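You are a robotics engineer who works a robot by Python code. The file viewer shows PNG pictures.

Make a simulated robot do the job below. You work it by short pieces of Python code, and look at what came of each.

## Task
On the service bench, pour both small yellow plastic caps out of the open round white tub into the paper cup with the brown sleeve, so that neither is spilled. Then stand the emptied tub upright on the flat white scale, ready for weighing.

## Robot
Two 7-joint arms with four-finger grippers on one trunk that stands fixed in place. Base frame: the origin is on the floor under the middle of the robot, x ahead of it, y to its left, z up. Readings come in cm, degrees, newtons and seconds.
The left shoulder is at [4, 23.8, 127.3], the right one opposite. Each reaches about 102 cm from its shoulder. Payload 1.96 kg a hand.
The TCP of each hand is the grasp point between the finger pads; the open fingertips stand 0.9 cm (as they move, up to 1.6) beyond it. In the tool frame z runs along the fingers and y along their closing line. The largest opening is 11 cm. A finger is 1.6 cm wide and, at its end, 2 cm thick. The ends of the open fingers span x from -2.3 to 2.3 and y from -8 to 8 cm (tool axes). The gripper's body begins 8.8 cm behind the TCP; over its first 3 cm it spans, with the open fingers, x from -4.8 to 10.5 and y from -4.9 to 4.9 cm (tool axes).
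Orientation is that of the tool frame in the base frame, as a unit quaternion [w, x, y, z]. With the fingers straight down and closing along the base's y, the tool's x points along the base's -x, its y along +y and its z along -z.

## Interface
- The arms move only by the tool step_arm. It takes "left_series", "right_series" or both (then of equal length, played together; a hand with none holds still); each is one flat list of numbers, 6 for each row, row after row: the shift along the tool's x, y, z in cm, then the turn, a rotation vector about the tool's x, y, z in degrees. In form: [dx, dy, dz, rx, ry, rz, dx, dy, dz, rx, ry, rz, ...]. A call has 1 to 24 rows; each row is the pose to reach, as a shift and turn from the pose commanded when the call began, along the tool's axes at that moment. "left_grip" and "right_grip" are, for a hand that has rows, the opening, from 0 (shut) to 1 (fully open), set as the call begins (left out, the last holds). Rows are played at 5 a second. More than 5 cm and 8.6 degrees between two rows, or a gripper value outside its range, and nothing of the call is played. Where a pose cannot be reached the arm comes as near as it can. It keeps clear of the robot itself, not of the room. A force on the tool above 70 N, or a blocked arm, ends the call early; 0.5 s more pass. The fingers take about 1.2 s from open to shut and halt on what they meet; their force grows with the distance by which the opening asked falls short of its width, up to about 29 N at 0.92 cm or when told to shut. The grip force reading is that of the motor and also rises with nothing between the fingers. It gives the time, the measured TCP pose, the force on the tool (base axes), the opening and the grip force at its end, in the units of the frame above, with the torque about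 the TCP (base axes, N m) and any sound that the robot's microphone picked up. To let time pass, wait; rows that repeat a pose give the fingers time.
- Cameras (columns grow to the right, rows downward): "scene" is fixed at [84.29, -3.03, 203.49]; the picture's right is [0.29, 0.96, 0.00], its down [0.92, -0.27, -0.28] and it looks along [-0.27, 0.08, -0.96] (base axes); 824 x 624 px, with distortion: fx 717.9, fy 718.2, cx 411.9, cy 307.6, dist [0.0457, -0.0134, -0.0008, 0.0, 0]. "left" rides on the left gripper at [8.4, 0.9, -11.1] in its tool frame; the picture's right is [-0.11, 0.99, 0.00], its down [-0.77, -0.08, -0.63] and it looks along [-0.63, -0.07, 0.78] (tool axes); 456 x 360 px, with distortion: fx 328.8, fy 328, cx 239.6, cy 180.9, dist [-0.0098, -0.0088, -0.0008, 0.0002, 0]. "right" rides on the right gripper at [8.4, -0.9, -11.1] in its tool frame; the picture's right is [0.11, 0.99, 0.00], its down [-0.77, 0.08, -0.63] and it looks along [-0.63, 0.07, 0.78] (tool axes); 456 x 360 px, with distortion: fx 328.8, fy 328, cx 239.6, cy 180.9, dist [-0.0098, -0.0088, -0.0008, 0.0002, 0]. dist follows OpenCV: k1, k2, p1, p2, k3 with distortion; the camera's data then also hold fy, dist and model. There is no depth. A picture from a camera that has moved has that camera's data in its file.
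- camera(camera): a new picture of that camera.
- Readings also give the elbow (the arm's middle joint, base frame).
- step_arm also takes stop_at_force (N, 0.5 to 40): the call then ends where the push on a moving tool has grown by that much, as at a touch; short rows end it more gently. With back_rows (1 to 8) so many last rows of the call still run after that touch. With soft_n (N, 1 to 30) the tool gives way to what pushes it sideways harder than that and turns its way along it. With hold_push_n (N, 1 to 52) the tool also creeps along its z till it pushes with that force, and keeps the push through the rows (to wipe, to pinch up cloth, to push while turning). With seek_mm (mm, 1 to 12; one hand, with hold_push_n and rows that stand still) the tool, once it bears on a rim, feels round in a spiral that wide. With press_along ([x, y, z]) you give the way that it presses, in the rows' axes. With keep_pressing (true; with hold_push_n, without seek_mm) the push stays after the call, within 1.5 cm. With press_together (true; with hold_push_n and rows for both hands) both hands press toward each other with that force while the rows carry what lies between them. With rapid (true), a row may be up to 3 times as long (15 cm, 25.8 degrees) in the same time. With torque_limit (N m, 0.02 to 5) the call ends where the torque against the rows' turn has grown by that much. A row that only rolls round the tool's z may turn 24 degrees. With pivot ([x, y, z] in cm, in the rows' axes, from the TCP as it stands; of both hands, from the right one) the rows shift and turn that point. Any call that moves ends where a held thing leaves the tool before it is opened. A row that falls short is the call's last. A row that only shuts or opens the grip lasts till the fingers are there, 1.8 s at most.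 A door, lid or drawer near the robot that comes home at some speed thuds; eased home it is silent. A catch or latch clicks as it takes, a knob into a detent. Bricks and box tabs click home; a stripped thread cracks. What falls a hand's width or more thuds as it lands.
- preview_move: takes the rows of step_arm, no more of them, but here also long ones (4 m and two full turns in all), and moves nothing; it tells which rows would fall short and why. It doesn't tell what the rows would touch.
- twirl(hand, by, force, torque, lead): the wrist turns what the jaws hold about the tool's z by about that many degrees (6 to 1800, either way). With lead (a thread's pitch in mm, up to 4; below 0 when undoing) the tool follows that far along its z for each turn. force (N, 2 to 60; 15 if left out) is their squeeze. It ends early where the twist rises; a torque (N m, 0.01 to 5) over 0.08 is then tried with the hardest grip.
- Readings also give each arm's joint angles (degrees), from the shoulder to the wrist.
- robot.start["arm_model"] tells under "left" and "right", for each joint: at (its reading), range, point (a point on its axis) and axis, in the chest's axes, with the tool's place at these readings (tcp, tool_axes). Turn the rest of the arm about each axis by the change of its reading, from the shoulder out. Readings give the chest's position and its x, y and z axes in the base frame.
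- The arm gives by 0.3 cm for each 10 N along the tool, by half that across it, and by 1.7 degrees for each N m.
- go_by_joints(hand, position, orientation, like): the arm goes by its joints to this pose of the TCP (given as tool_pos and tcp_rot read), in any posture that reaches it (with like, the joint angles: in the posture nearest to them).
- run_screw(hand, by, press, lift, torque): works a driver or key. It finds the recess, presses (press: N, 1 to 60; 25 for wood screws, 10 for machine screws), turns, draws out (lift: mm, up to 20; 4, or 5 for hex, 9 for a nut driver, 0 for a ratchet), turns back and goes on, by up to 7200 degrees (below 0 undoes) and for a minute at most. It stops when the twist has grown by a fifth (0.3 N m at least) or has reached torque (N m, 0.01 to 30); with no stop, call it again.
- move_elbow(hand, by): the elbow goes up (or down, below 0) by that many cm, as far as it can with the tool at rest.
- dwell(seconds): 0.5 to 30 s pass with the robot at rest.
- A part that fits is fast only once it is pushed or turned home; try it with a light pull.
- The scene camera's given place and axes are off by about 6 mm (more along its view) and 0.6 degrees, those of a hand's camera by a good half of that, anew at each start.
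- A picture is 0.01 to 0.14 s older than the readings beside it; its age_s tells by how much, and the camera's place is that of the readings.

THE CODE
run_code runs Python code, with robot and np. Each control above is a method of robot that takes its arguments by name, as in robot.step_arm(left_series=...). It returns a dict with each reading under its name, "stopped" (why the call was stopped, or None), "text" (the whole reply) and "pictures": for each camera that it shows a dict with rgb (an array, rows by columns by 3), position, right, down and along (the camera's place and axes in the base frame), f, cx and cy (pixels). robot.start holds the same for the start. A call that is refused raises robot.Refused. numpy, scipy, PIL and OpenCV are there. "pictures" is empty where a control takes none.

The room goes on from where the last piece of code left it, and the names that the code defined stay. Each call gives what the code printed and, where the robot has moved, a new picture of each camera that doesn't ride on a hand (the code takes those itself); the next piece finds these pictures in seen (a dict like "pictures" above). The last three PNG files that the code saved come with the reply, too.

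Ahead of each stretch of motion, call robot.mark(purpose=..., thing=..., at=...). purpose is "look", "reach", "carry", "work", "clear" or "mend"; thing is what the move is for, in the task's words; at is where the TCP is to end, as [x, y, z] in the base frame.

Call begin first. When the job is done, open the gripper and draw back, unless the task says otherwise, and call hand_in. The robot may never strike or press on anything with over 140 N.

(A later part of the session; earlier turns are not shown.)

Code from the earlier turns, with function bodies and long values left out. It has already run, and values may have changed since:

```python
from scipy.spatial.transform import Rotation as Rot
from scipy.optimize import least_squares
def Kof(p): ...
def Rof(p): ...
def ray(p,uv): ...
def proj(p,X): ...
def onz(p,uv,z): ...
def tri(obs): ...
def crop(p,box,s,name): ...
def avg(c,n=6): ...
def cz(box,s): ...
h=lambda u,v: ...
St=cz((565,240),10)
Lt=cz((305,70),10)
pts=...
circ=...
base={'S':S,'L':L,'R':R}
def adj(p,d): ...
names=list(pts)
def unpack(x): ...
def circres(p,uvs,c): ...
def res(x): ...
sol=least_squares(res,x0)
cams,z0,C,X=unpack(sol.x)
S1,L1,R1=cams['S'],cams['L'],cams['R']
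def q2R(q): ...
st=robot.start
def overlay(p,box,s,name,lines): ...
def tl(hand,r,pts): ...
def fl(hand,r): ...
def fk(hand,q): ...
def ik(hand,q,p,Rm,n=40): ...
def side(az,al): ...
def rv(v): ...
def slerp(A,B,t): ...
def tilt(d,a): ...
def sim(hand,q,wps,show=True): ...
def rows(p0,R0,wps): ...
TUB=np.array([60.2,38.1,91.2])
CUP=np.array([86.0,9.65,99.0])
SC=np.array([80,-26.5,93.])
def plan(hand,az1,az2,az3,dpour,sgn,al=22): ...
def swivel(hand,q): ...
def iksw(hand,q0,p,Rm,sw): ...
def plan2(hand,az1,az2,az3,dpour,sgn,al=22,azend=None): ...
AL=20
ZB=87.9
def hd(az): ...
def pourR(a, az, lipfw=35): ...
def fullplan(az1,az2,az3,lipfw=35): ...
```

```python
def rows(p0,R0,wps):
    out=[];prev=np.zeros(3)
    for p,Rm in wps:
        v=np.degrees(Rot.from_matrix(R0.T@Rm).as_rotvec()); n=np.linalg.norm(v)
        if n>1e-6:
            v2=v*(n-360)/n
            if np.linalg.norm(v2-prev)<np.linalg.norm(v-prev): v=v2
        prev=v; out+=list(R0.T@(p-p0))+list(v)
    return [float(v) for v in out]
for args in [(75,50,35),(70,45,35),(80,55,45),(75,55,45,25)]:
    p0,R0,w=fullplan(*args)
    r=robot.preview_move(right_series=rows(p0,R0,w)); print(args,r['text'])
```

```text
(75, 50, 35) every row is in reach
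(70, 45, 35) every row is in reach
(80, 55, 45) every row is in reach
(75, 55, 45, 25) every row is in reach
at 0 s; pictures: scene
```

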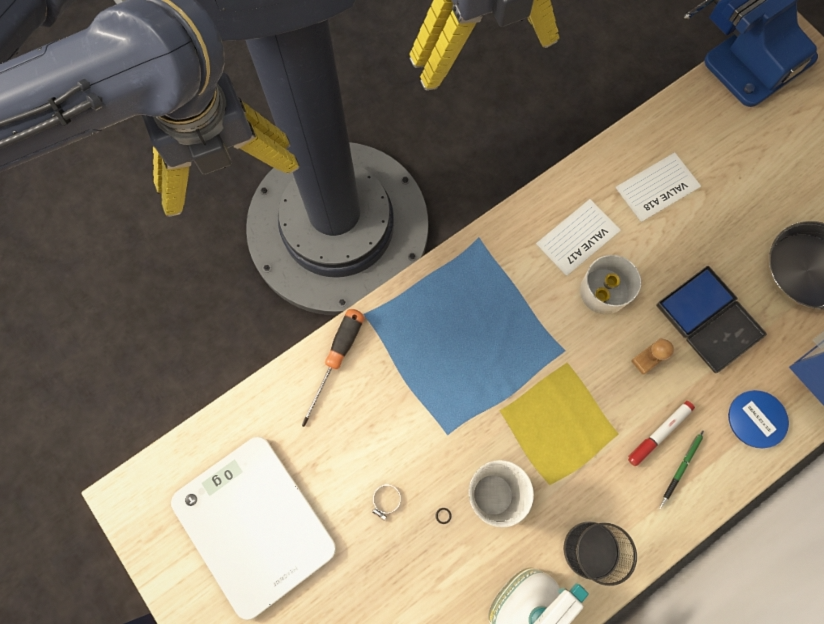

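```python
cmd=[np.array(st['right_tool_pos']),q2R(st['right_tcp_rot'])]
def show(r):
    print('t',r['clock'],'stopped',r['stopped'])
    for k in ['tool_pos','tcp_rot','ft_force','torque','opening','grip_force','joint angles','elbow']: print(' ',k,r['right_'+k])
    print({k:v for k,v in r.items() if not k.startswith(('left_','right_','chest')) and k not in('text','pictures','clock','stopped')})
def go(wps,**kw):
    r=robot.step_arm(right_series=rows(cmd[0],cmd[1],wps),**kw)
    if r['stopped']: cmd[:]=[np.array(r['right_tool_pos']),q2R(r['right_tcp_rot'])]
    else: cmd[:]=[np.array(wps[-1][0]),wps[-1][1]]
    show(r); print(' err',np.array(r['right_tool_pos'])-wps[-1][0],np.degrees(Rot.from_matrix(q2R(r['right_tcp_rot'])@wps[-1][1].T).as_rotvec()))
    return r
def ease(n,a=.25):
    t=np.arange(1,n+1)/n; v=1/(1-a)
    return np.where(t<a,v*t*t/(2*a),np.where(t>1-a,1-v*(1-t)**2/(2*a),v*(t-a/2)))
def bez(Ps,t):
    Ps=[np.array(p,float) for p in Ps]
    while len(Ps)>1: Ps=[a+(b-a)*t for a,b in zip(Ps,Ps[1:])]
    return Ps[0]
def steps(w):
    a=[tuple(cmd)]+list(w)
    return max(np.linalg.norm(x[0]-y[0]) for x,y in zip(a,a[1:])),max(np.degrees(Rot.from_matrix(x[1].T@y[1]).magnitude()) for x,y in zip(a,a[1:]))
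AZ=76; Rg=side(AZ,AL); G=np.array([60.22,38.08,ZB+4])-hd(AZ)*.6; pre=G-hd(AZ)*9+[0,0,6]
p0,R0=cmd
w=[(bez([p0,pre-hd(AZ)*16+[0,0,11],pre],t),slerp(R0,Rg,t)) for t in ease(20)]
print(steps(w),robot.preview_move(right_series=rows(p0,R0,w))['text'])
robot.mark(purpose='reach',thing='open round white tub',at=[float(v) for v in G])
r=go(w,right_grip=1.0)
print(r['text'])
Rb=robot.camera(camera='right')['pictures']['right']; rpre=r
def circle(c,rad,Rm=np.eye(3)): 
    a=np.linspace(0,2*np.pi,60); return np.array(c)+np.c_[rad*np.cos(a),rad*np.sin(a),0*a]@Rm.T
overlay(Rb,(0,0,456,360),3,'a.png',[(circle(C[0,:3],C[0,3]),'red'),(circle([*C[0,:2],ZB],3.98),'red')])
crop(Rb,(0,0,456,360),3,'b.png')
```

```text
(np.float64(4.090627871489391), np.float64(8.243126992187864)) every row is in reach
t 4.5 stopped None
  tool_pos [58.01, 28.75, 97.71]
  tcp_rot [-0.352, 0.646, 0.502, 0.455]
  ft_force [0.0, 0.1, 0.4]
  torque [-0.02, 0.01, -0.01]
  opening 11.01
  grip_force 0.1
  joint angles [35.6, -6.9, -44.0, 86.7, -144.4, 60.8, -45.1]
  elbow [31.23, -15.95, 93.03]
{"right joints allow a turn about the tool's z of": [30.0, -230.0]}
 err [ 0.11 -0.02 -0.19] [ 0.19 -0.17 -0.38]
clock: 4.5
left_tool_pos: [40.42, 18.97, 134.78]
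left_tcp_rot: [0.0, -0.048, 0.999, 0.0]
left_ft_force: [0.3, -0.1, -0.1]
left_torque: [-0.03, -0.01, 0.01]
left_opening: 11.0
left_grip_force: 0.0
left_joint angles: [116.7, 40.8, -72.5, 116.7, -109.3, 141.5, -144.0]
left_elbow: [35.16, 50.12, 144.41]
right_tool_pos: [58.01, 28.75, 97.71]
right_tcp_rot: [-0.352, 0.646, 0.502, 0.455]
right_ft_force: [0.0, 0.1, 0.4]
right_torque: [-0.02, 0.01, -0.01]
right_opening: 11.01
right_grip_force: 0.1
right_joint angles: [35.6, -6.9, -44.0, 86.7, -144.4, 60.8, -45.1]
right_elbow: [31.23, -15.95, 93.03]
right joints allow a turn about the tool's z of: [30.0, -230.0]
chest position: [0.04, -0.08, 127.31]
chest axes: [[1.0, 0.0, 0.0], [0.0, 1.0, 0.0], [0.0, 0.0, 1.0]]
at 4 s; pictures: scene, a.png, b.png
```

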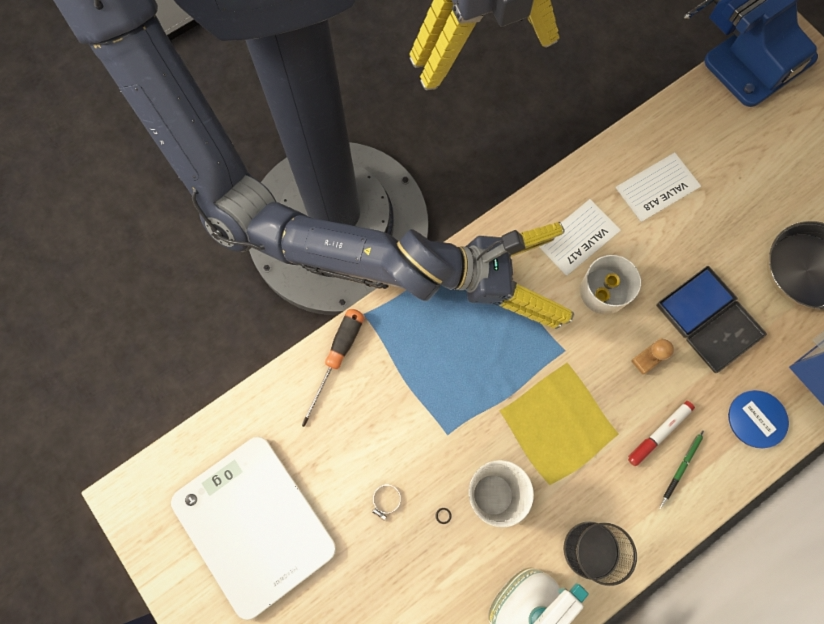

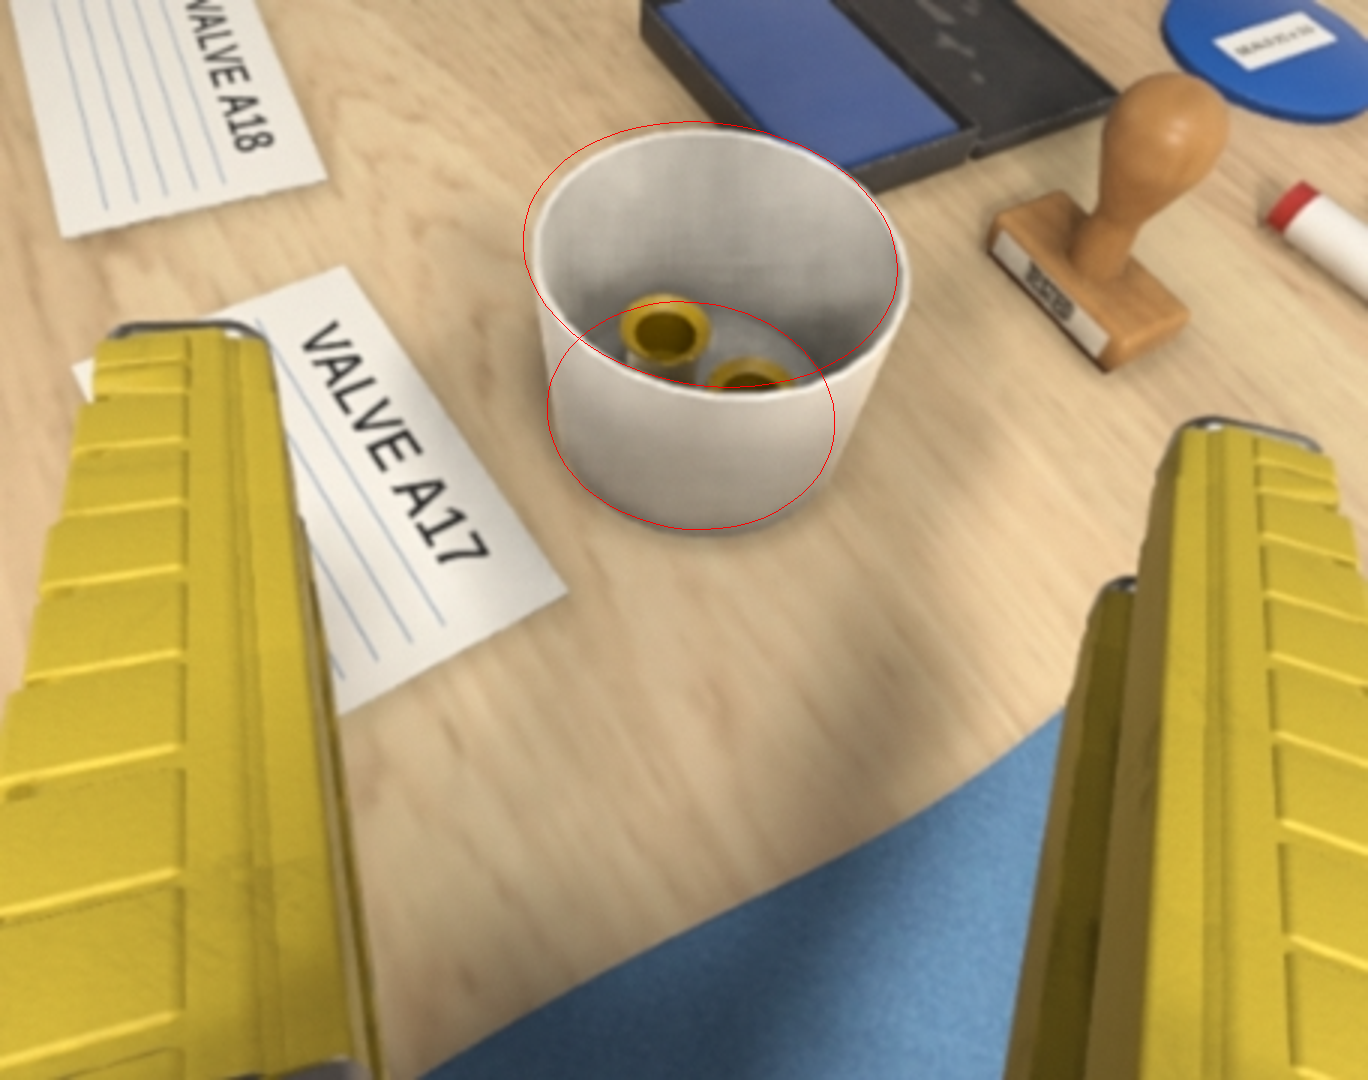

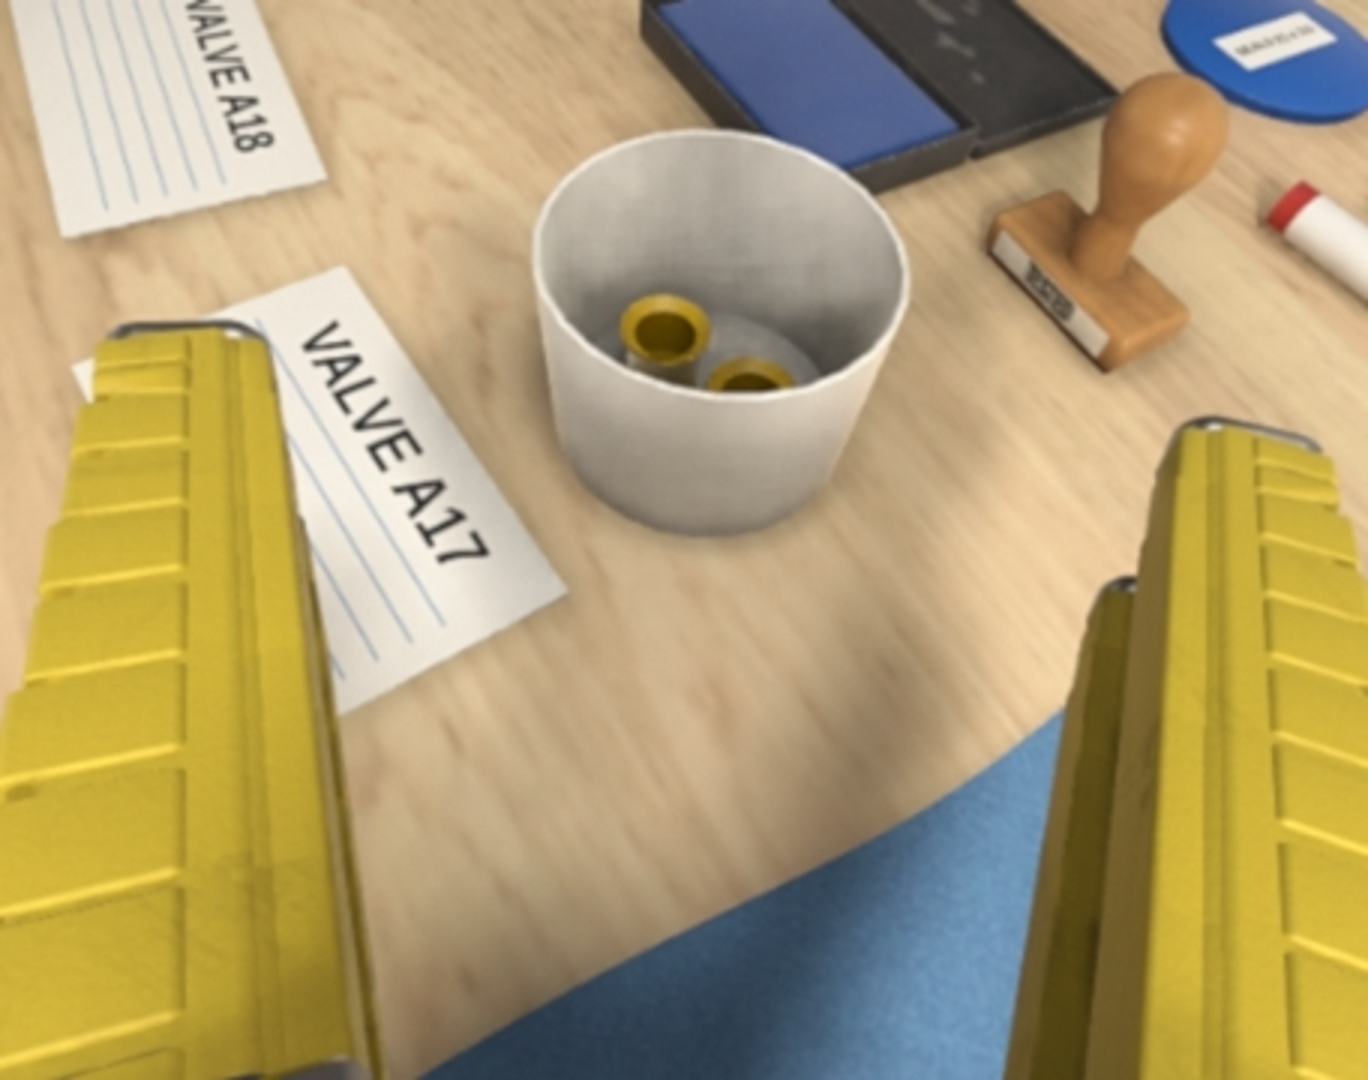

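```python
t3=cz((0,0),3)
pts['card'][1].append(('B',t3(569,592)));pts['card4'][1].append(('B',t3(345,264)));pts['card2'][1].append(('B',t3(71,367)));pts['card5'][1].append(('B',t3(327,179)))
pts['card6']=(.03,[('S',h(1231,375)),('B',t3(62,238))])
pts['cap1']=(None,[('S',St(475,404)),('L',Lt(480,330)),('B',t3(665,330))])
circ['tub'].append(('B',[t3(*a) for a in [(536,255),(556,190),(620,145),(710,129),(800,149),(875,203),(907,275),(885,340),(820,384),(740,397),(660,385),(585,345),(548,300)]]))
base['B']=Rb
grp={'S':0,'L':1,'R':2,'B':2}
def adjc(p,d):
    Rm=Rof(p).T; return adj(p,np.r_[Rm@d[:3],Rm@d[3:]])
def unpack(x):
    cams={k:adjc(base[k],x[6*i:6*i+6]) for k,i in grp.items()}
    return cams,x[18],x[19:27].reshape(2,4),x[27:].reshape(-1,3)
def bundle():
    global names,sol,cams,z0,C,X
    names=list(pts)
    x0=np.r_[np.zeros(18),88,C.ravel(),np.concatenate([tri([(base[k],uv) for k,uv in pts[n][1]])[0] for n in names])]
    sol=least_squares(res,x0); cams,z0,C,X=unpack(sol.x)
    sd=np.sqrt(np.diag(np.linalg.inv(sol.jac.T@sol.jac)))
    print(sol.cost,len(sol.fun),sol.x[:18].reshape(3,6),z0,C,sd[18:27],X[names.index('zero')],X[names.index('cap1')],sep='\n')
bundle()
S1=cams['S']
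print([np.linalg.norm(onz(cams['B'],t3(*a),z0)[:2]-C[0,:2]) for a in [(580,480),(640,522),(710,535),(780,520),(825,485)]])
Sn=adjc(seen['scene'],sol.x[:6])
overlay(Sn,(380,190,660,360),5,'a.png',fl('right',rpre)[:2]+[(circle(C[0,:3],C[0,3]),'red')])
overlay(cams['B'],(0,0,456,360),3,'b.png',fl('right',rpre)[:2]+[(circle(C[0,:3],C[0,3]),'red'),(circle([*C[0,:2],z0],3.9),'red')])
Lb=robot.camera(camera='left')['pictures']['left']
overlay(adjc(Lb,sol.x[6:12]),(0,0,456,360),3,'c.png',fl('right',rpre)[:2])
```

```text
24.40401687417545
201
[[ 0.17  0.33  0.27 -0.63  0.09  0.47]
 [-0.1   0.21  0.15 -0.29  0.01 -0.38]
 [-0.07 -0.18 -0.19 -0.13 -0.07 -0.06]]
88.10208765405721
[[60.33 37.95 93.91  4.22]
 [86.07  9.56 99.19  4.52]]
[0.22 0.11 0.18 0.19 0.02 0.17 0.14 0.2  0.02]
[ 71.29 -28.43  89.81]
[59.41 39.17 90.13]
[np.float64(4.0580627812985215), np.float64(4.035834373586826), np.float64(4.006679598818413), np.float64(4.001125813563599), np.float64(4.000877910660015)]
at 4 s; pictures: a.png, b.png, c.png
```

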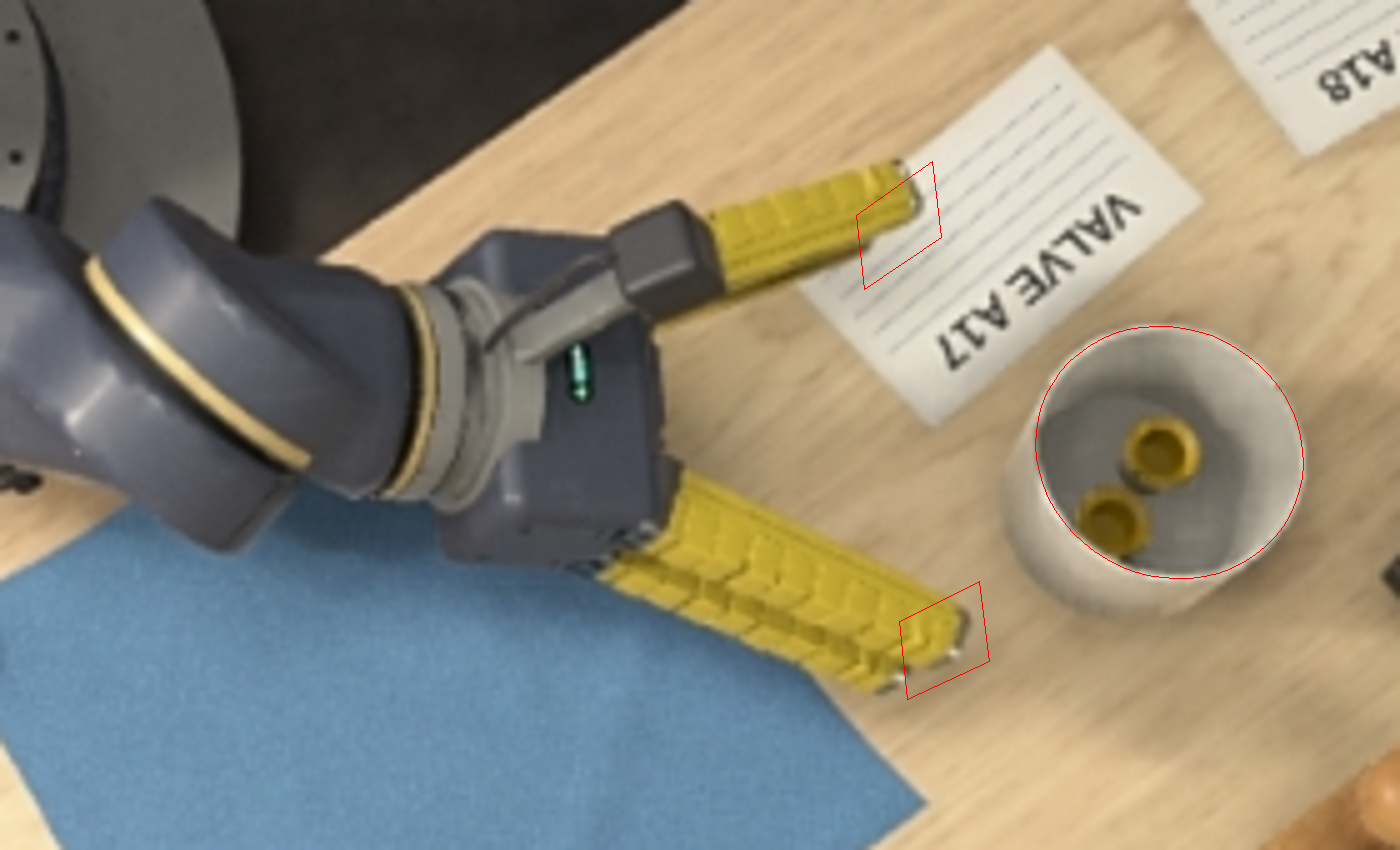

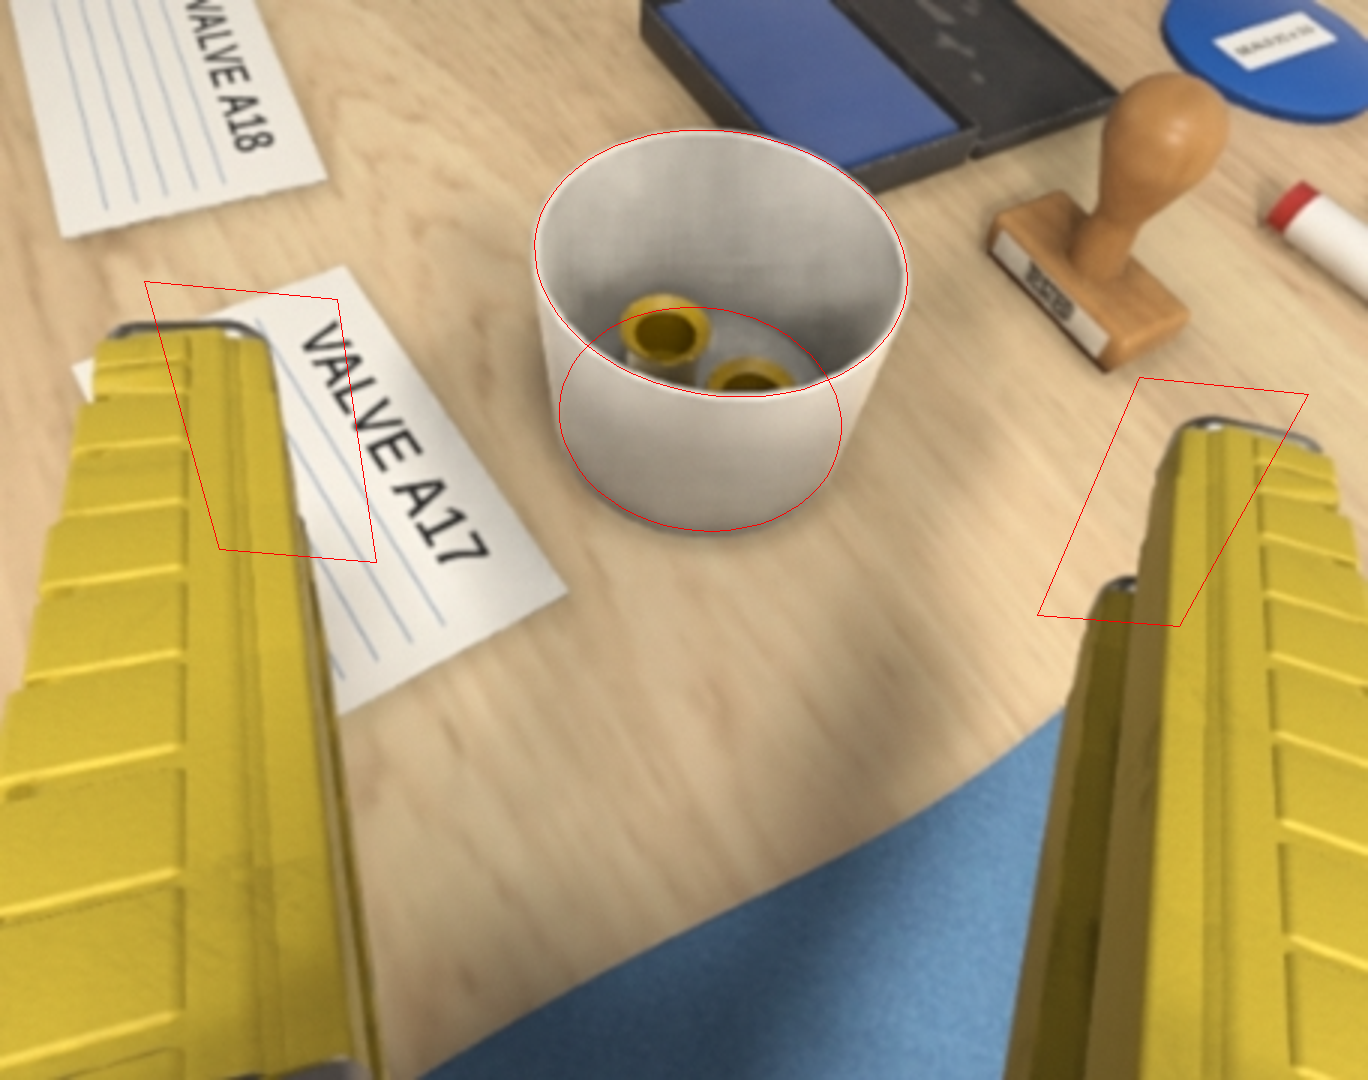

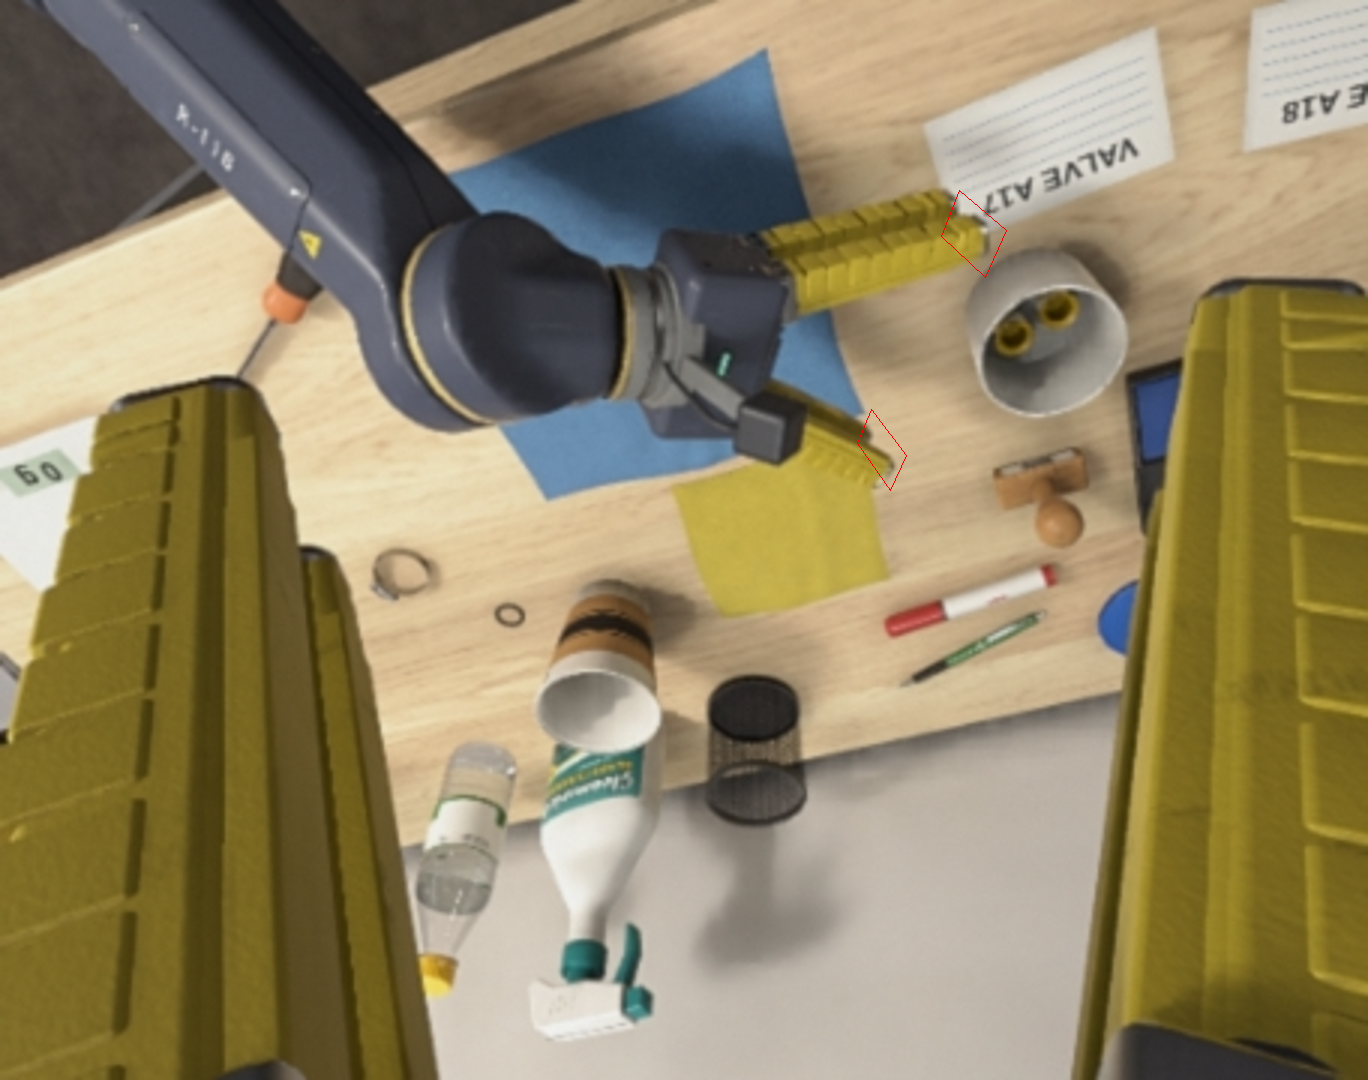

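```python
ZB=z0; TC=np.r_[C[0,:2],ZB]; CUP=C[1,:3].copy()
G=TC+[0,0,3.9]-hd(AZ)*.3
p0=cmd[0].copy()
w=[(bez([p0,G-hd(AZ)*4+[0,0,1.5],G],t),Rg) for t in ease(8,.35)]
print(steps(w),robot.preview_move(right_series=rows(*cmd,w))['text'])
robot.mark(purpose='reach',thing='open round white tub',at=[float(v) for v in G])
r=go(w)
def hc(c='right'):
    p=robot.camera(camera=c)['pictures'][c]; i={'scene':0,'left':1,'right':2}[c]
    return adjc(p,sol.x[6*i:6*i+6])
H1=hc(); overlay(H1,(0,0,456,360),2,'a.png',[(circle(C[0,:3],C[0,3]),'red')])
if not r['stopped'] and np.linalg.norm(np.array(r['right_tool_pos'])-G)<.4 and np.linalg.norm(r['right_ft_force'])<4:
    r=go([(G,Rg)],right_grip=0.70); rg=r
    H2=hc(); overlay(H2,(0,0,456,360),3,'b.png',[(circle(C[0,:3],C[0,3]),'red')])
    overlay(hc('left'),(250,40,400,170),7,'c.png',[(circle(C[0,:3],C[0,3]),'red')])
```

```text
(np.float64(2.1975232912820695), np.float64(1.8883686052469117e-14)) every row is in reach
t 6.5 stopped None
  tool_pos [60.34, 37.38, 91.76]
  tcp_rot [-0.351, 0.646, 0.502, 0.455]
  ft_force [0.7, 0.0, 0.2]
  torque [0.0, 0.01, 0.0]
  opening 11.01
  grip_force 0.0
  joint angles [41.1, -15.0, -51.2, 62.4, -130.6, 42.8, -50.7]
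  elbow [33.25, -9.79, 96.81]
{"right joints allow a turn about the tool's z of": [0.0, -230.0]}
 err [ 0.08 -0.28 -0.24] [ 0.12 -0.23 -0.43]
t 7.2 stopped None
  tool_pos [60.32, 37.39, 91.76]
  tcp_rot [-0.351, 0.646, 0.502, 0.455]
  ft_force [-0.1, 0.5, -0.2]
  torque [0.0, 0.0, -0.02]
  opening 8.48
  grip_force 17.4
  joint angles [41.1, -15.0, -51.2, 62.5, -130.6, 42.8, -50.7]
  elbow [33.04, -9.71, 97.05]
{"right joints allow a turn about the tool's z of": [0.0, -230.0]}
 err [ 0.06 -0.27 -0.24] [ 0.12 -0.23 -0.43]
at 7 s; pictures: scene, a.png, b.png, c.png
```

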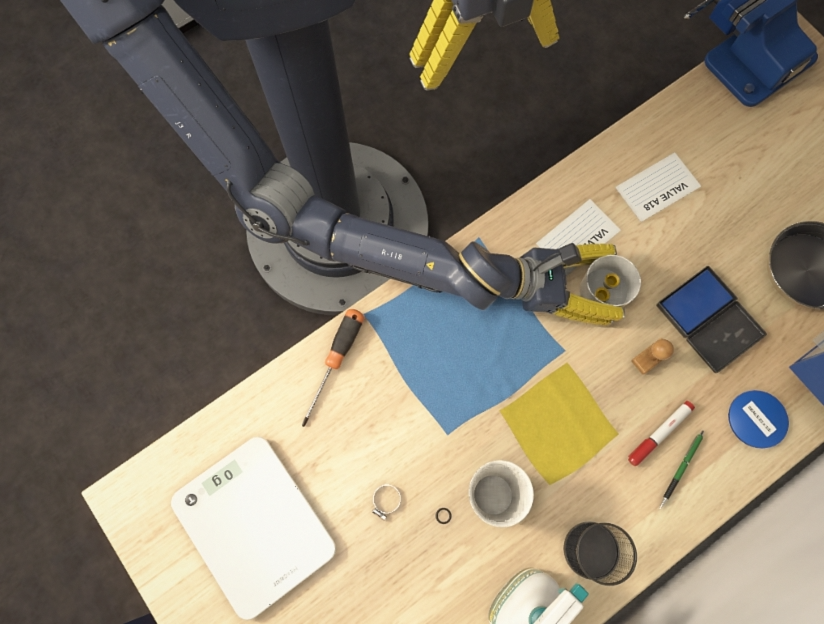

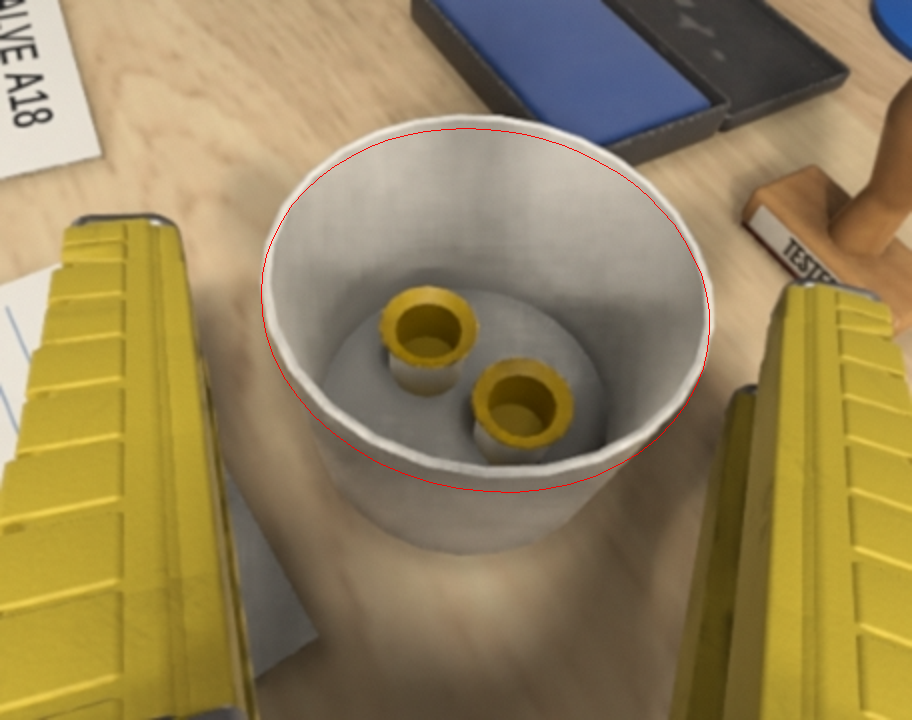

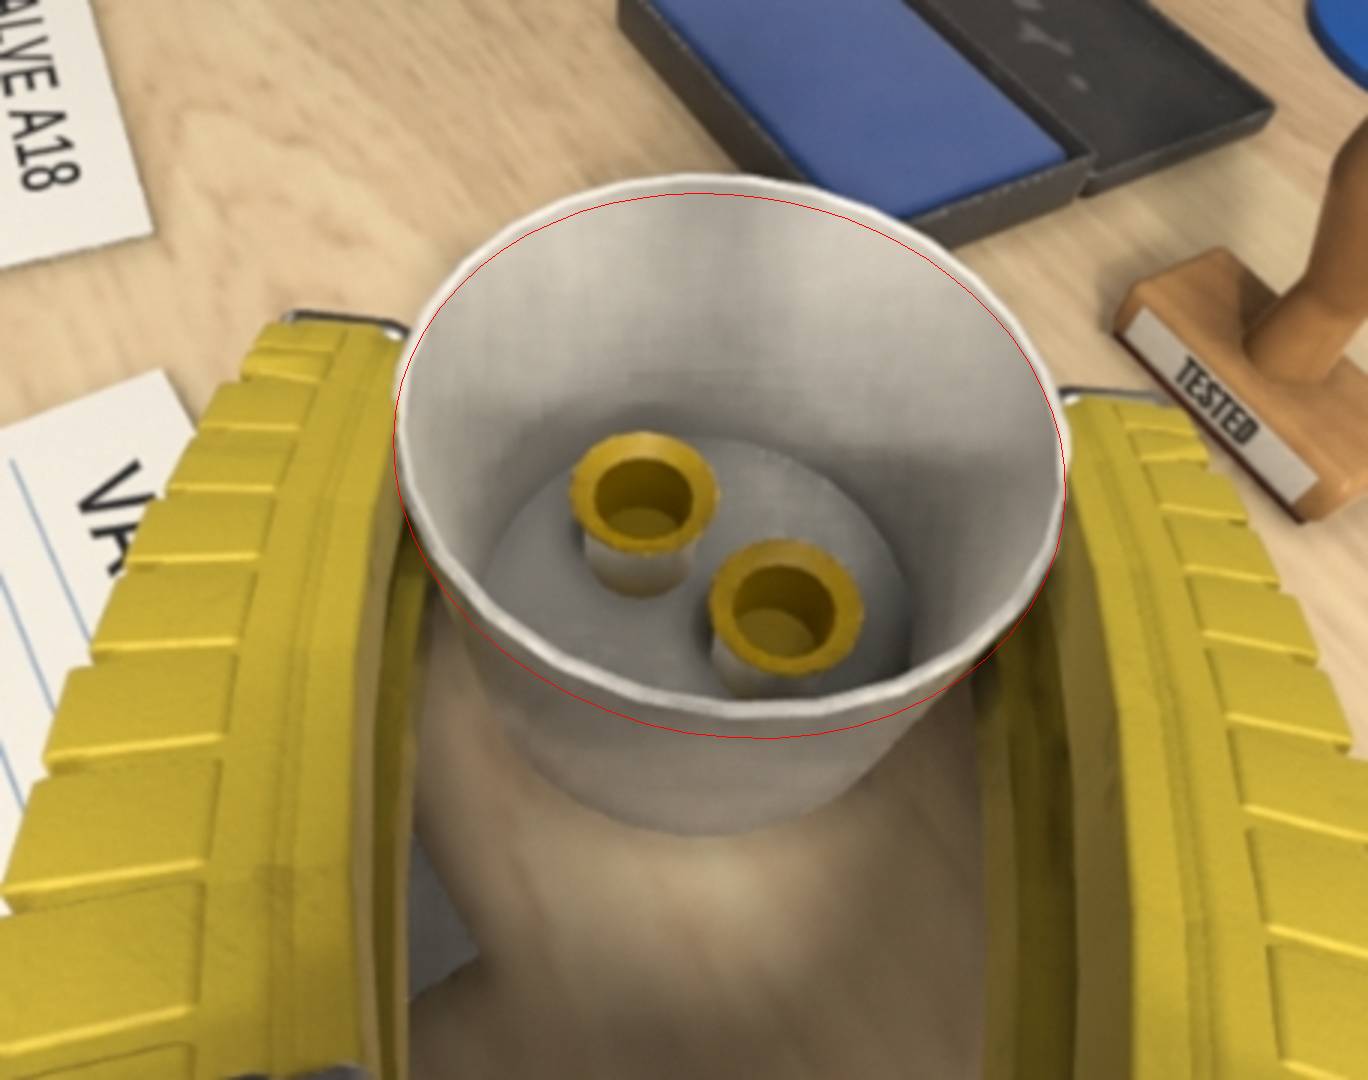

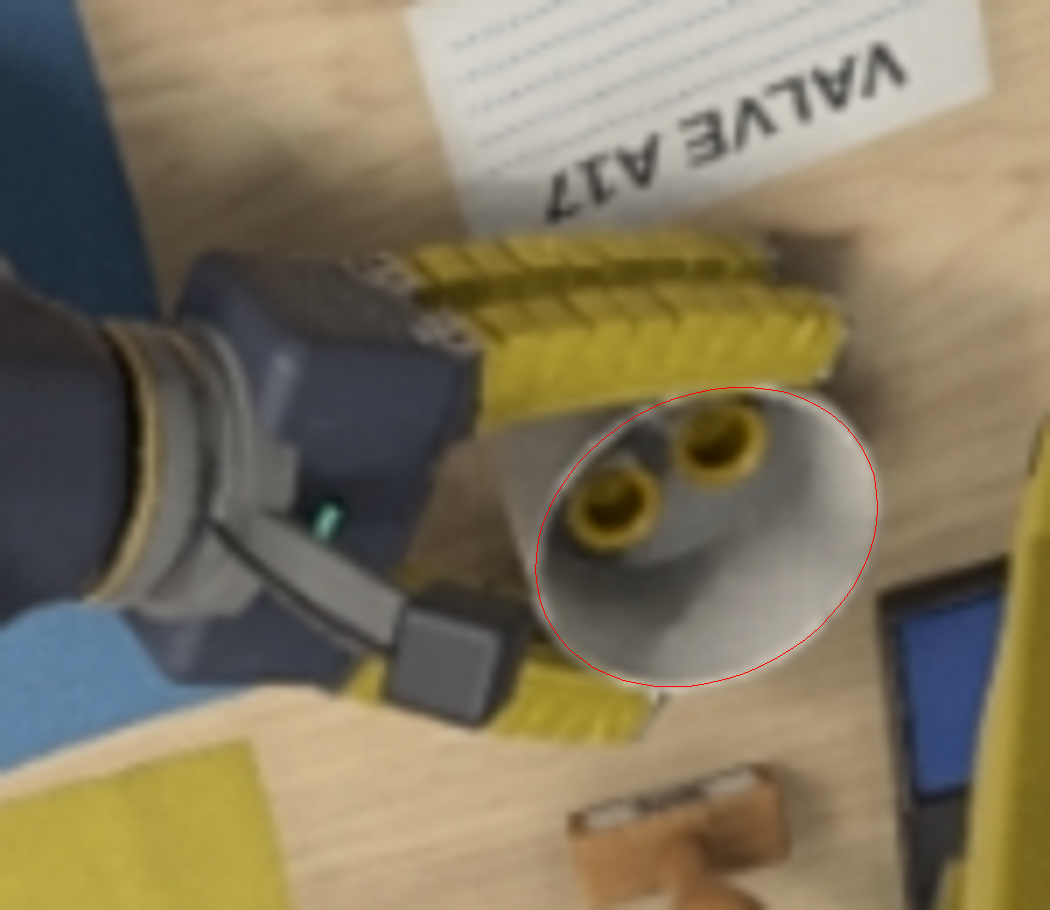

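```python
print(rg['text'][-400:])
for sg in (1,-1):
    print(sg,robot.preview_move(right_series=sum([[0,0,0,0,0,sg*a] for a in range(10,241,10)],[]))['text'])
rimpx=[t3(*a) for a in [(399,420),(420,330),(490,245),(590,195),(700,179),(820,194),(930,245),(1015,325),(1062,425),(1055,530),(1000,625),(905,688),(770,710),(640,692),(545,650),(465,585),(415,500)]]
s=least_squares(lambda c:circres(H2,rimpx,np.r_[c,4.22]),C[0,:3]); print(s.x,s.cost)
def fitrim(p,px,c0,R0_=np.eye(3),rad=4.22):
    a=np.linspace(0,2*np.pi,1441)
    def f(x):
        Rm=R0_@rv([x[3],x[4],0]); uv=proj(p,x[:3]+np.c_[rad*np.cos(a),rad*np.sin(a),0*a]@Rm.T); out=[]
        for q in px:
            i=np.argmin(np.linalg.norm(uv[:-1]-q,axis=1)); n=uv[i+1]-uv[i]; n/=np.linalg.norm(n); d=q-uv[i]; out.append(n[0]*d[1]-n[1]*d[0])
        return out
    return least_squares(f,np.r_[c0,0,0])
s2=fitrim(H2,rimpx,s.x); print(s2.x,s2.cost)
pg=np.array(rg['right_tool_pos']);Rgm=q2R(rg['right_tcp_rot'])
RIM_T=Rgm.T@(s.x-pg); print('rim in tool',RIM_T,'in tub frame',side(0,AL)@RIM_T)
```

```text
e: [-0.1, 0.5, -0.2]
right_mean force: [-0.01, -0.1, 0.0]
right_torque: [0.0, 0.0, -0.02]
right_opening: 8.48
right_grip_force: 17.4
right_joint angles: [41.1, -15.0, -51.2, 62.5, -130.6, 42.8, -50.7]
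right_elbow: [33.04, -9.71, 97.05]
right joints allow a turn about the tool's z of: [0.0, -230.0]
chest position: [0.04, -0.08, 127.31]
chest axes: [[1.0, 0.0, 0.0], [0.0, 1.0, 0.0], [0.0, 0.0, 1.0]]
1 right hand would fall short: row 23, 24 (row 23: the arm would meet the robot's body; short by 0.1 cm and 6.0 degrees; another posture of the arm reaches the last pose)
-1 right hand would fall short: row 24 (row 24: joint 5, 7 at its end (1 is at the shoulder); short by 0.2 cm and 3.0 degrees; another posture of the arm reaches the last pose)
[60.43 38.22 93.96] 1.457658086465606
[60.43 38.21 93.97 -0.13  0.35] 1.1665572554952173
rim in tool [ 2.35 -0.09  0.04] in tub frame [0.84 0.09 2.19]
at 7 s; pictures: scene
```

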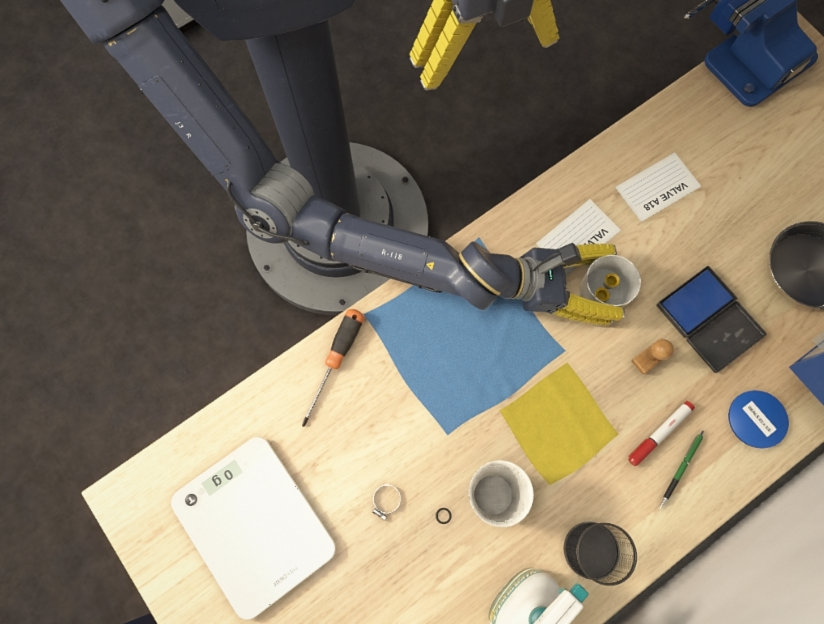

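```python
RIMO=np.array([.75,.09,2.2]); TH=5.85; Rt=side(0,AL)
aa=np.linspace(0,2*np.pi,48,endpoint=False)
tubpts=np.concatenate([RIMO+np.c_[rr*np.cos(aa),rr*np.sin(aa),0*aa-t] for t,rr in zip(np.linspace(0,TH,12),np.linspace(4.28,4,12))])@Rt
fp=[]
for z in np.linspace(-8.8,1.2,21):
    yi=np.interp(z,[-8.8,-3,1.2],[2.3,3.8,4.2]);yo=np.interp(z,[-8.8,-3,1.2],[4.9,6.2,6.4])
    for x in np.linspace(-2.3,2.3,7):
        for y in (yi,(yi+yo)/2,yo): fp+=[(x,y,z),(x,-y,z)]
bp=[(x,y,z) for x in np.linspace(-4.8,10.5,12) for y in np.linspace(-4.9,4.9,8) for z in (-8.8,-11,-14)]
allp=np.r_[tubpts,fp,bp]
def clear(p,Rm):
    W=allp@Rm.T+p; rr=np.linalg.norm(W[:,:2]-CUP[:2],axis=1); z=W[:,2]
    zc=np.clip(z,ZB,CUP[2]); rc=np.interp(zc,[ZB,CUP[2]],[3,4.42])
    return np.min(np.hypot(rr-rc,z-zc))-.12, z.min()-CUP[2], W[:,0].max()
def pourpose(a,az,lf):
    T=pourR(a,az,lf); u=pourR(max(a,1),az,lf)[:,2]; d=np.r_[u[:2]/np.linalg.norm(u[:2]),0]
    lip=CUP-d*np.interp(a,[45,90,115,135],[2.6,1.8,1.7,1.2])+[0,0,np.interp(a,[0,45,70,90,105,120,135],[8,6.2,4.4,3.0,2.4,1.9,1.7])]
    return lip-T@(RIMO+hd(-90+lf)*4.22),T@Rt
for az,lf in [(55,30),(55,40),(60,40),(60,45)]:
    print(az,lf)
    w=[pourpose(a,az,lf) for a in (45,70,90,105,120,135)]
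    print(np.array([clear(*x) for x in w]).T)
    ww=[(G+[1,-1,8],Rg)]+w
    sim('right',rg['right_joint angles'],ww); print(robot.preview_move(right_series=rows(*cmd,ww))['text'])
```

```text
55 30
[[ 2.57  1.98  1.16  0.83  0.7   0.77]
 [ 1.98  1.64  1.02  0.6  -1.18 -4.  ]
 [85.34 87.24 88.86 89.9  90.9  91.66]]
[ 61.  37. 100.] [  46.  -14.  -51.   70. -137.   51.  -41.] err 0.01 elb [ 36. -11.  99.] wr [ 56.  16. 108.]
[ 79.  12. 107.] [  57.   -3.  -32.   70. -157.   80.    8.] err 0.00 elb [ 42. -20. 106.] wr [ 69.  -3. 120.]
[ 82.  13. 107.] [  57.   -8.  -23.   63. -162.   80.   30.] err 0.01 elb [ 42. -16. 106.] wr [ 71.  -2. 120.]
[ 83.  13. 107.] [  55.  -12.  -13.   61. -162.   76.   44.] err 0.01 elb [ 41. -14. 105.] wr [ 72.  -4. 117.]
[ 84.  12. 107.] [  53.  -14.   -5.   60. -159.   72.   51.] err 0.01 elb [ 40. -13. 104.] wr [ 72.  -6. 115.]
[ 85.  10. 106.] [  51.  -16.    3.   59. -153.   69.   54.] err 0.00 elb [ 39. -12. 103.] wr [ 72.  -8. 111.]
[ 86.   9. 106.] [  50.  -17.   11.   56. -144.   67.   54.] err 0.00 elb [ 39. -11. 102.] wr [ 73. -10. 108.]
every row is in reach
55 40
[[ 3.2   2.63  1.44  0.98  0.72  0.87]
 [ 2.22  2.31  1.5   1.07 -0.07 -3.1 ]
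 [85.55 88.19 89.53 90.68 91.42 91.82]]
[ 61.  37. 100.] [  46.  -14.  -51.   70. -137.   51.  -41.] err 0.01 elb [ 36. -11.  99.] wr [ 56.  16. 108.]
[ 79.  12. 107.] [  61.   -2.  -36.   69. -158.   86.    8.] err 0.00 elb [ 44. -21. 108.] wr [ 69.  -2. 122.]
[ 81.  13. 107.] [  63.   -7.  -31.   59. -162.   86.   36.] err 0.01 elb [ 44. -17. 110.] wr [ 72.  -0. 123.]
[ 84.  13. 107.] [  61.   -9.  -22.   56. -162.   80.   55.] err 0.01 elb [ 44. -16. 109.] wr [ 73.  -2. 121.]
[ 85.  12. 107.] [  57.  -11.  -14.   57. -161.   76.   64.] err 0.01 elb [ 42. -15. 107.] wr [ 73.  -4. 118.]
[ 85.  11. 106.] [  53.  -13.   -5.   58. -156.   71.   68.] err 0.01 elb [ 41. -14. 104.] wr [ 73.  -7. 114.]
[ 86.   9. 106.] [  50.  -14.    3.   57. -147.   67.   68.] err 0.01 elb [ 39. -13. 103.] wr [ 73.  -9. 110.]
every row is in reach
60 40
[[ 3.2   2.63  1.44  0.98  0.72  0.87]
 [ 2.22  2.31  1.5   1.07 -0.07 -3.1 ]
 [86.22 88.49 90.23 90.51 91.47 92.08]]
[ 61.  37. 100.] [  46.  -14.  -51.   70. -137.   51.  -41.] err 0.01 elb [ 36. -11.  99.] wr [ 56.  16. 108.]
[ 79.  11. 107.] [  62.    0.  -37.   67. -151.   86.    2.] err 0.00 elb [ 44. -22. 109.] wr [ 70.  -4. 122.]
[ 81.  13. 107.] [  64.   -7.  -29.   57. -158.   88.   29.] err 0.00 elb [ 45. -17. 111.] wr [ 73.  -2. 123.]
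[ 83.  12. 107.] [  62.  -10.  -19.   53. -160.   83.   46.] err 0.01 elb [ 44. -15. 110.] wr [ 74.  -3. 121.]
[ 84.  12. 107.] [  59.  -11.  -11.   53. -158.   79.   56.] err 0.01 elb [ 43. -15. 108.] wr [ 74.  -5. 118.]
[ 85.  10. 106.] [  56.  -13.   -2.   53. -153.   75.   60.] err 0.01 elb [ 42. -14. 106.] wr [ 74.  -8. 114.]
[ 86.   9. 106.] [  53.  -14.    6.   52. -145.   72.   60.] err 0.01 elb [ 41. -14. 104.] wr [ 74. -11. 110.]
every row is in reach
60 45
[[ 3.19  2.97  1.69  1.25  0.98  1.05]
 [ 2.22  2.61  1.81  1.36  0.48 -2.65]
 [86.37 88.92 90.51 90.89 91.7  92.13]]
[ 61.  37. 100.] [  46.  -14.  -51.   70. -137.   51.  -41.] err 0.01 elb [ 36. -11.  99.] wr [ 56.  16. 108.]
[ 79.  10. 107.] [  64.    1.  -39.   66. -152.   89.    1.] err 0.00 elb [ 45. -22. 110.] wr [ 71.  -3. 123.]
[ 81.  13. 107.] [  67.   -7.  -32.   53. -159.   91.   30.] err 0.00 elb [ 45. -17. 113.] wr [ 73.  -1. 124.]
[ 83.  13. 107.] [  65.  -10.  -21.   49. -161.   86.   50.] err 0.00 elb [ 45. -15. 112.] wr [ 75.  -2. 122.]
[ 84.  12. 107.] [  61.  -11.  -13.   51. -160.   81.   60.] err 0.01 elb [ 44. -15. 109.] wr [ 75.  -5. 119.]
[ 85.  10. 106.] [  57.  -12.   -4.   53. -155.   76.   65.] err 0.01 elb [ 42. -14. 107.] wr [ 75.  -8. 115.]
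[ 86.   9. 106.] [  54.  -13.    5.   52. -147.   73.   65.] err 0.01 elb [ 41. -14. 105.] wr [ 75. -10. 111.]
every row is in reach
at 7 s; pictures: scene
```

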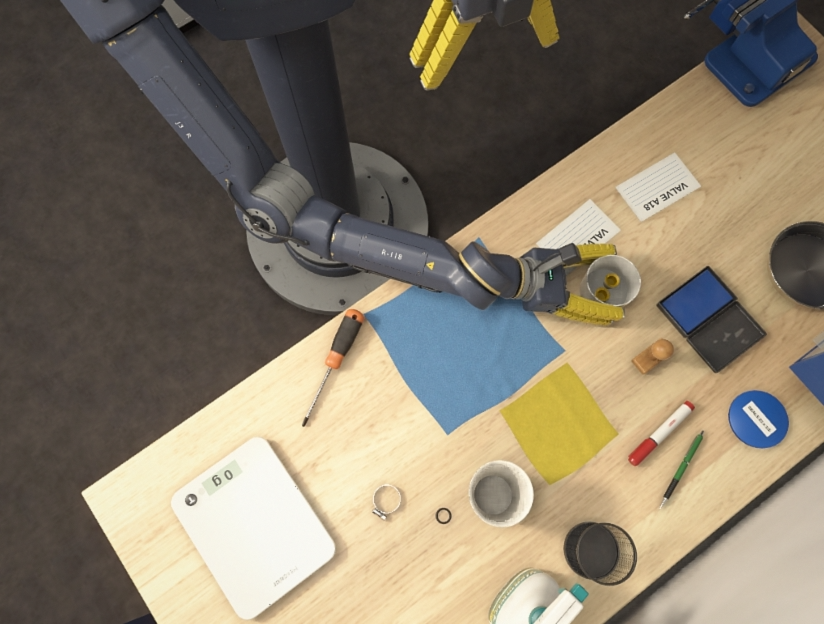

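```python
AZP,LF=60,42
def pourpose(a,az=AZP,lf=LF):
    T=pourR(a,az,lf); u=pourR(max(a,1),az,lf)[:,2]; d=np.r_[u[:2]/np.linalg.norm(u[:2]),0]
    lip=CUP-d*np.interp(a,[45,90,115,135],[2.6,1.8,1.7,1.2])+[0,0,np.interp(a,[0,45,70,90,105,120,135],[8.3,6.4,4.4,3.3,2.8,2.4,2.1])]
    return lip-T@(RIMO+hd(-90+lf)*4.22),T@Rt
A0=40; pe,Re=pourpose(A0); p0=cmd[0].copy()
sm=lambda x:(lambda y:y*y*(3-2*y))(np.clip(x,0,1))
w=[]
for i,t in enumerate(ease(20,.3)):
    a=A0*sm(((i+1)/20-.45)/.55)
    w.append((bez([p0,p0+[0,0,11],pe+[-13,16,1],pe],t),pourR(a,AZ+(AZP-AZ)*sm(t),LF)@Rt))
print(steps(w),min(clear(*x)[0] for x in w),robot.preview_move(right_series=rows(*cmd,w))['text'])
robot.mark(purpose='carry',thing='open round white tub, to the paper cup with the brown sleeve',at=[float(v) for v in pe])
r=go(w)
def look(r):
    p=np.array(r['right_tool_pos']);T=q2R(r['right_tcp_rot'])@Rt.T
    ln=[(circle(p+T@RIMO,4.22,T),'red'),(circle(CUP,4.52),'lime'),([p+T@(RIMO+hd(-90+LF)*4.22)],'blue')]
    out=[hc(),hc('scene'),hc('left')]
    overlay(out[0],(0,0,456,360),3,'a.png',ln);overlay(out[1],(400,400,620,624),5,'b.png',ln);overlay(out[2],(120,160,280,320),6,'c.png',ln)
    return out
V1=look(r)
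```

```text
(np.float64(3.5010430465672497), np.float64(6.6311425950165255)) 2.9869779375631675 every row is in reach
t 9.4 stopped stopped in row 10 (right hand): the held thing left the tool; the commanded pose is now the measured one
  tool_pos [63.63, 31.71, 102.73]
  tcp_rot [-0.327, 0.675, 0.467, 0.469]
  ft_force [0.3, 0.1, -0.9]
  torque [0.01, 0.02, 0.06]
  opening 7.76
  grip_force 2.3
  joint angles [47.7, -7.8, -51.3, 79.0, -144.9, 52.3, -27.7]
  elbow [37.5, -15.33, 99.45]
{"right joints allow a turn about the tool's z of": [50.0, -230.0], 'stopped in row 10 (right hand)': 'the held thing left the tool; the commanded pose is now the measured one'}
 err [-14.86  21.51  -4.38] [  4.14 -39.92  29.71]
at 9 s; pictures: scene, a.png, b.png, c.png
```

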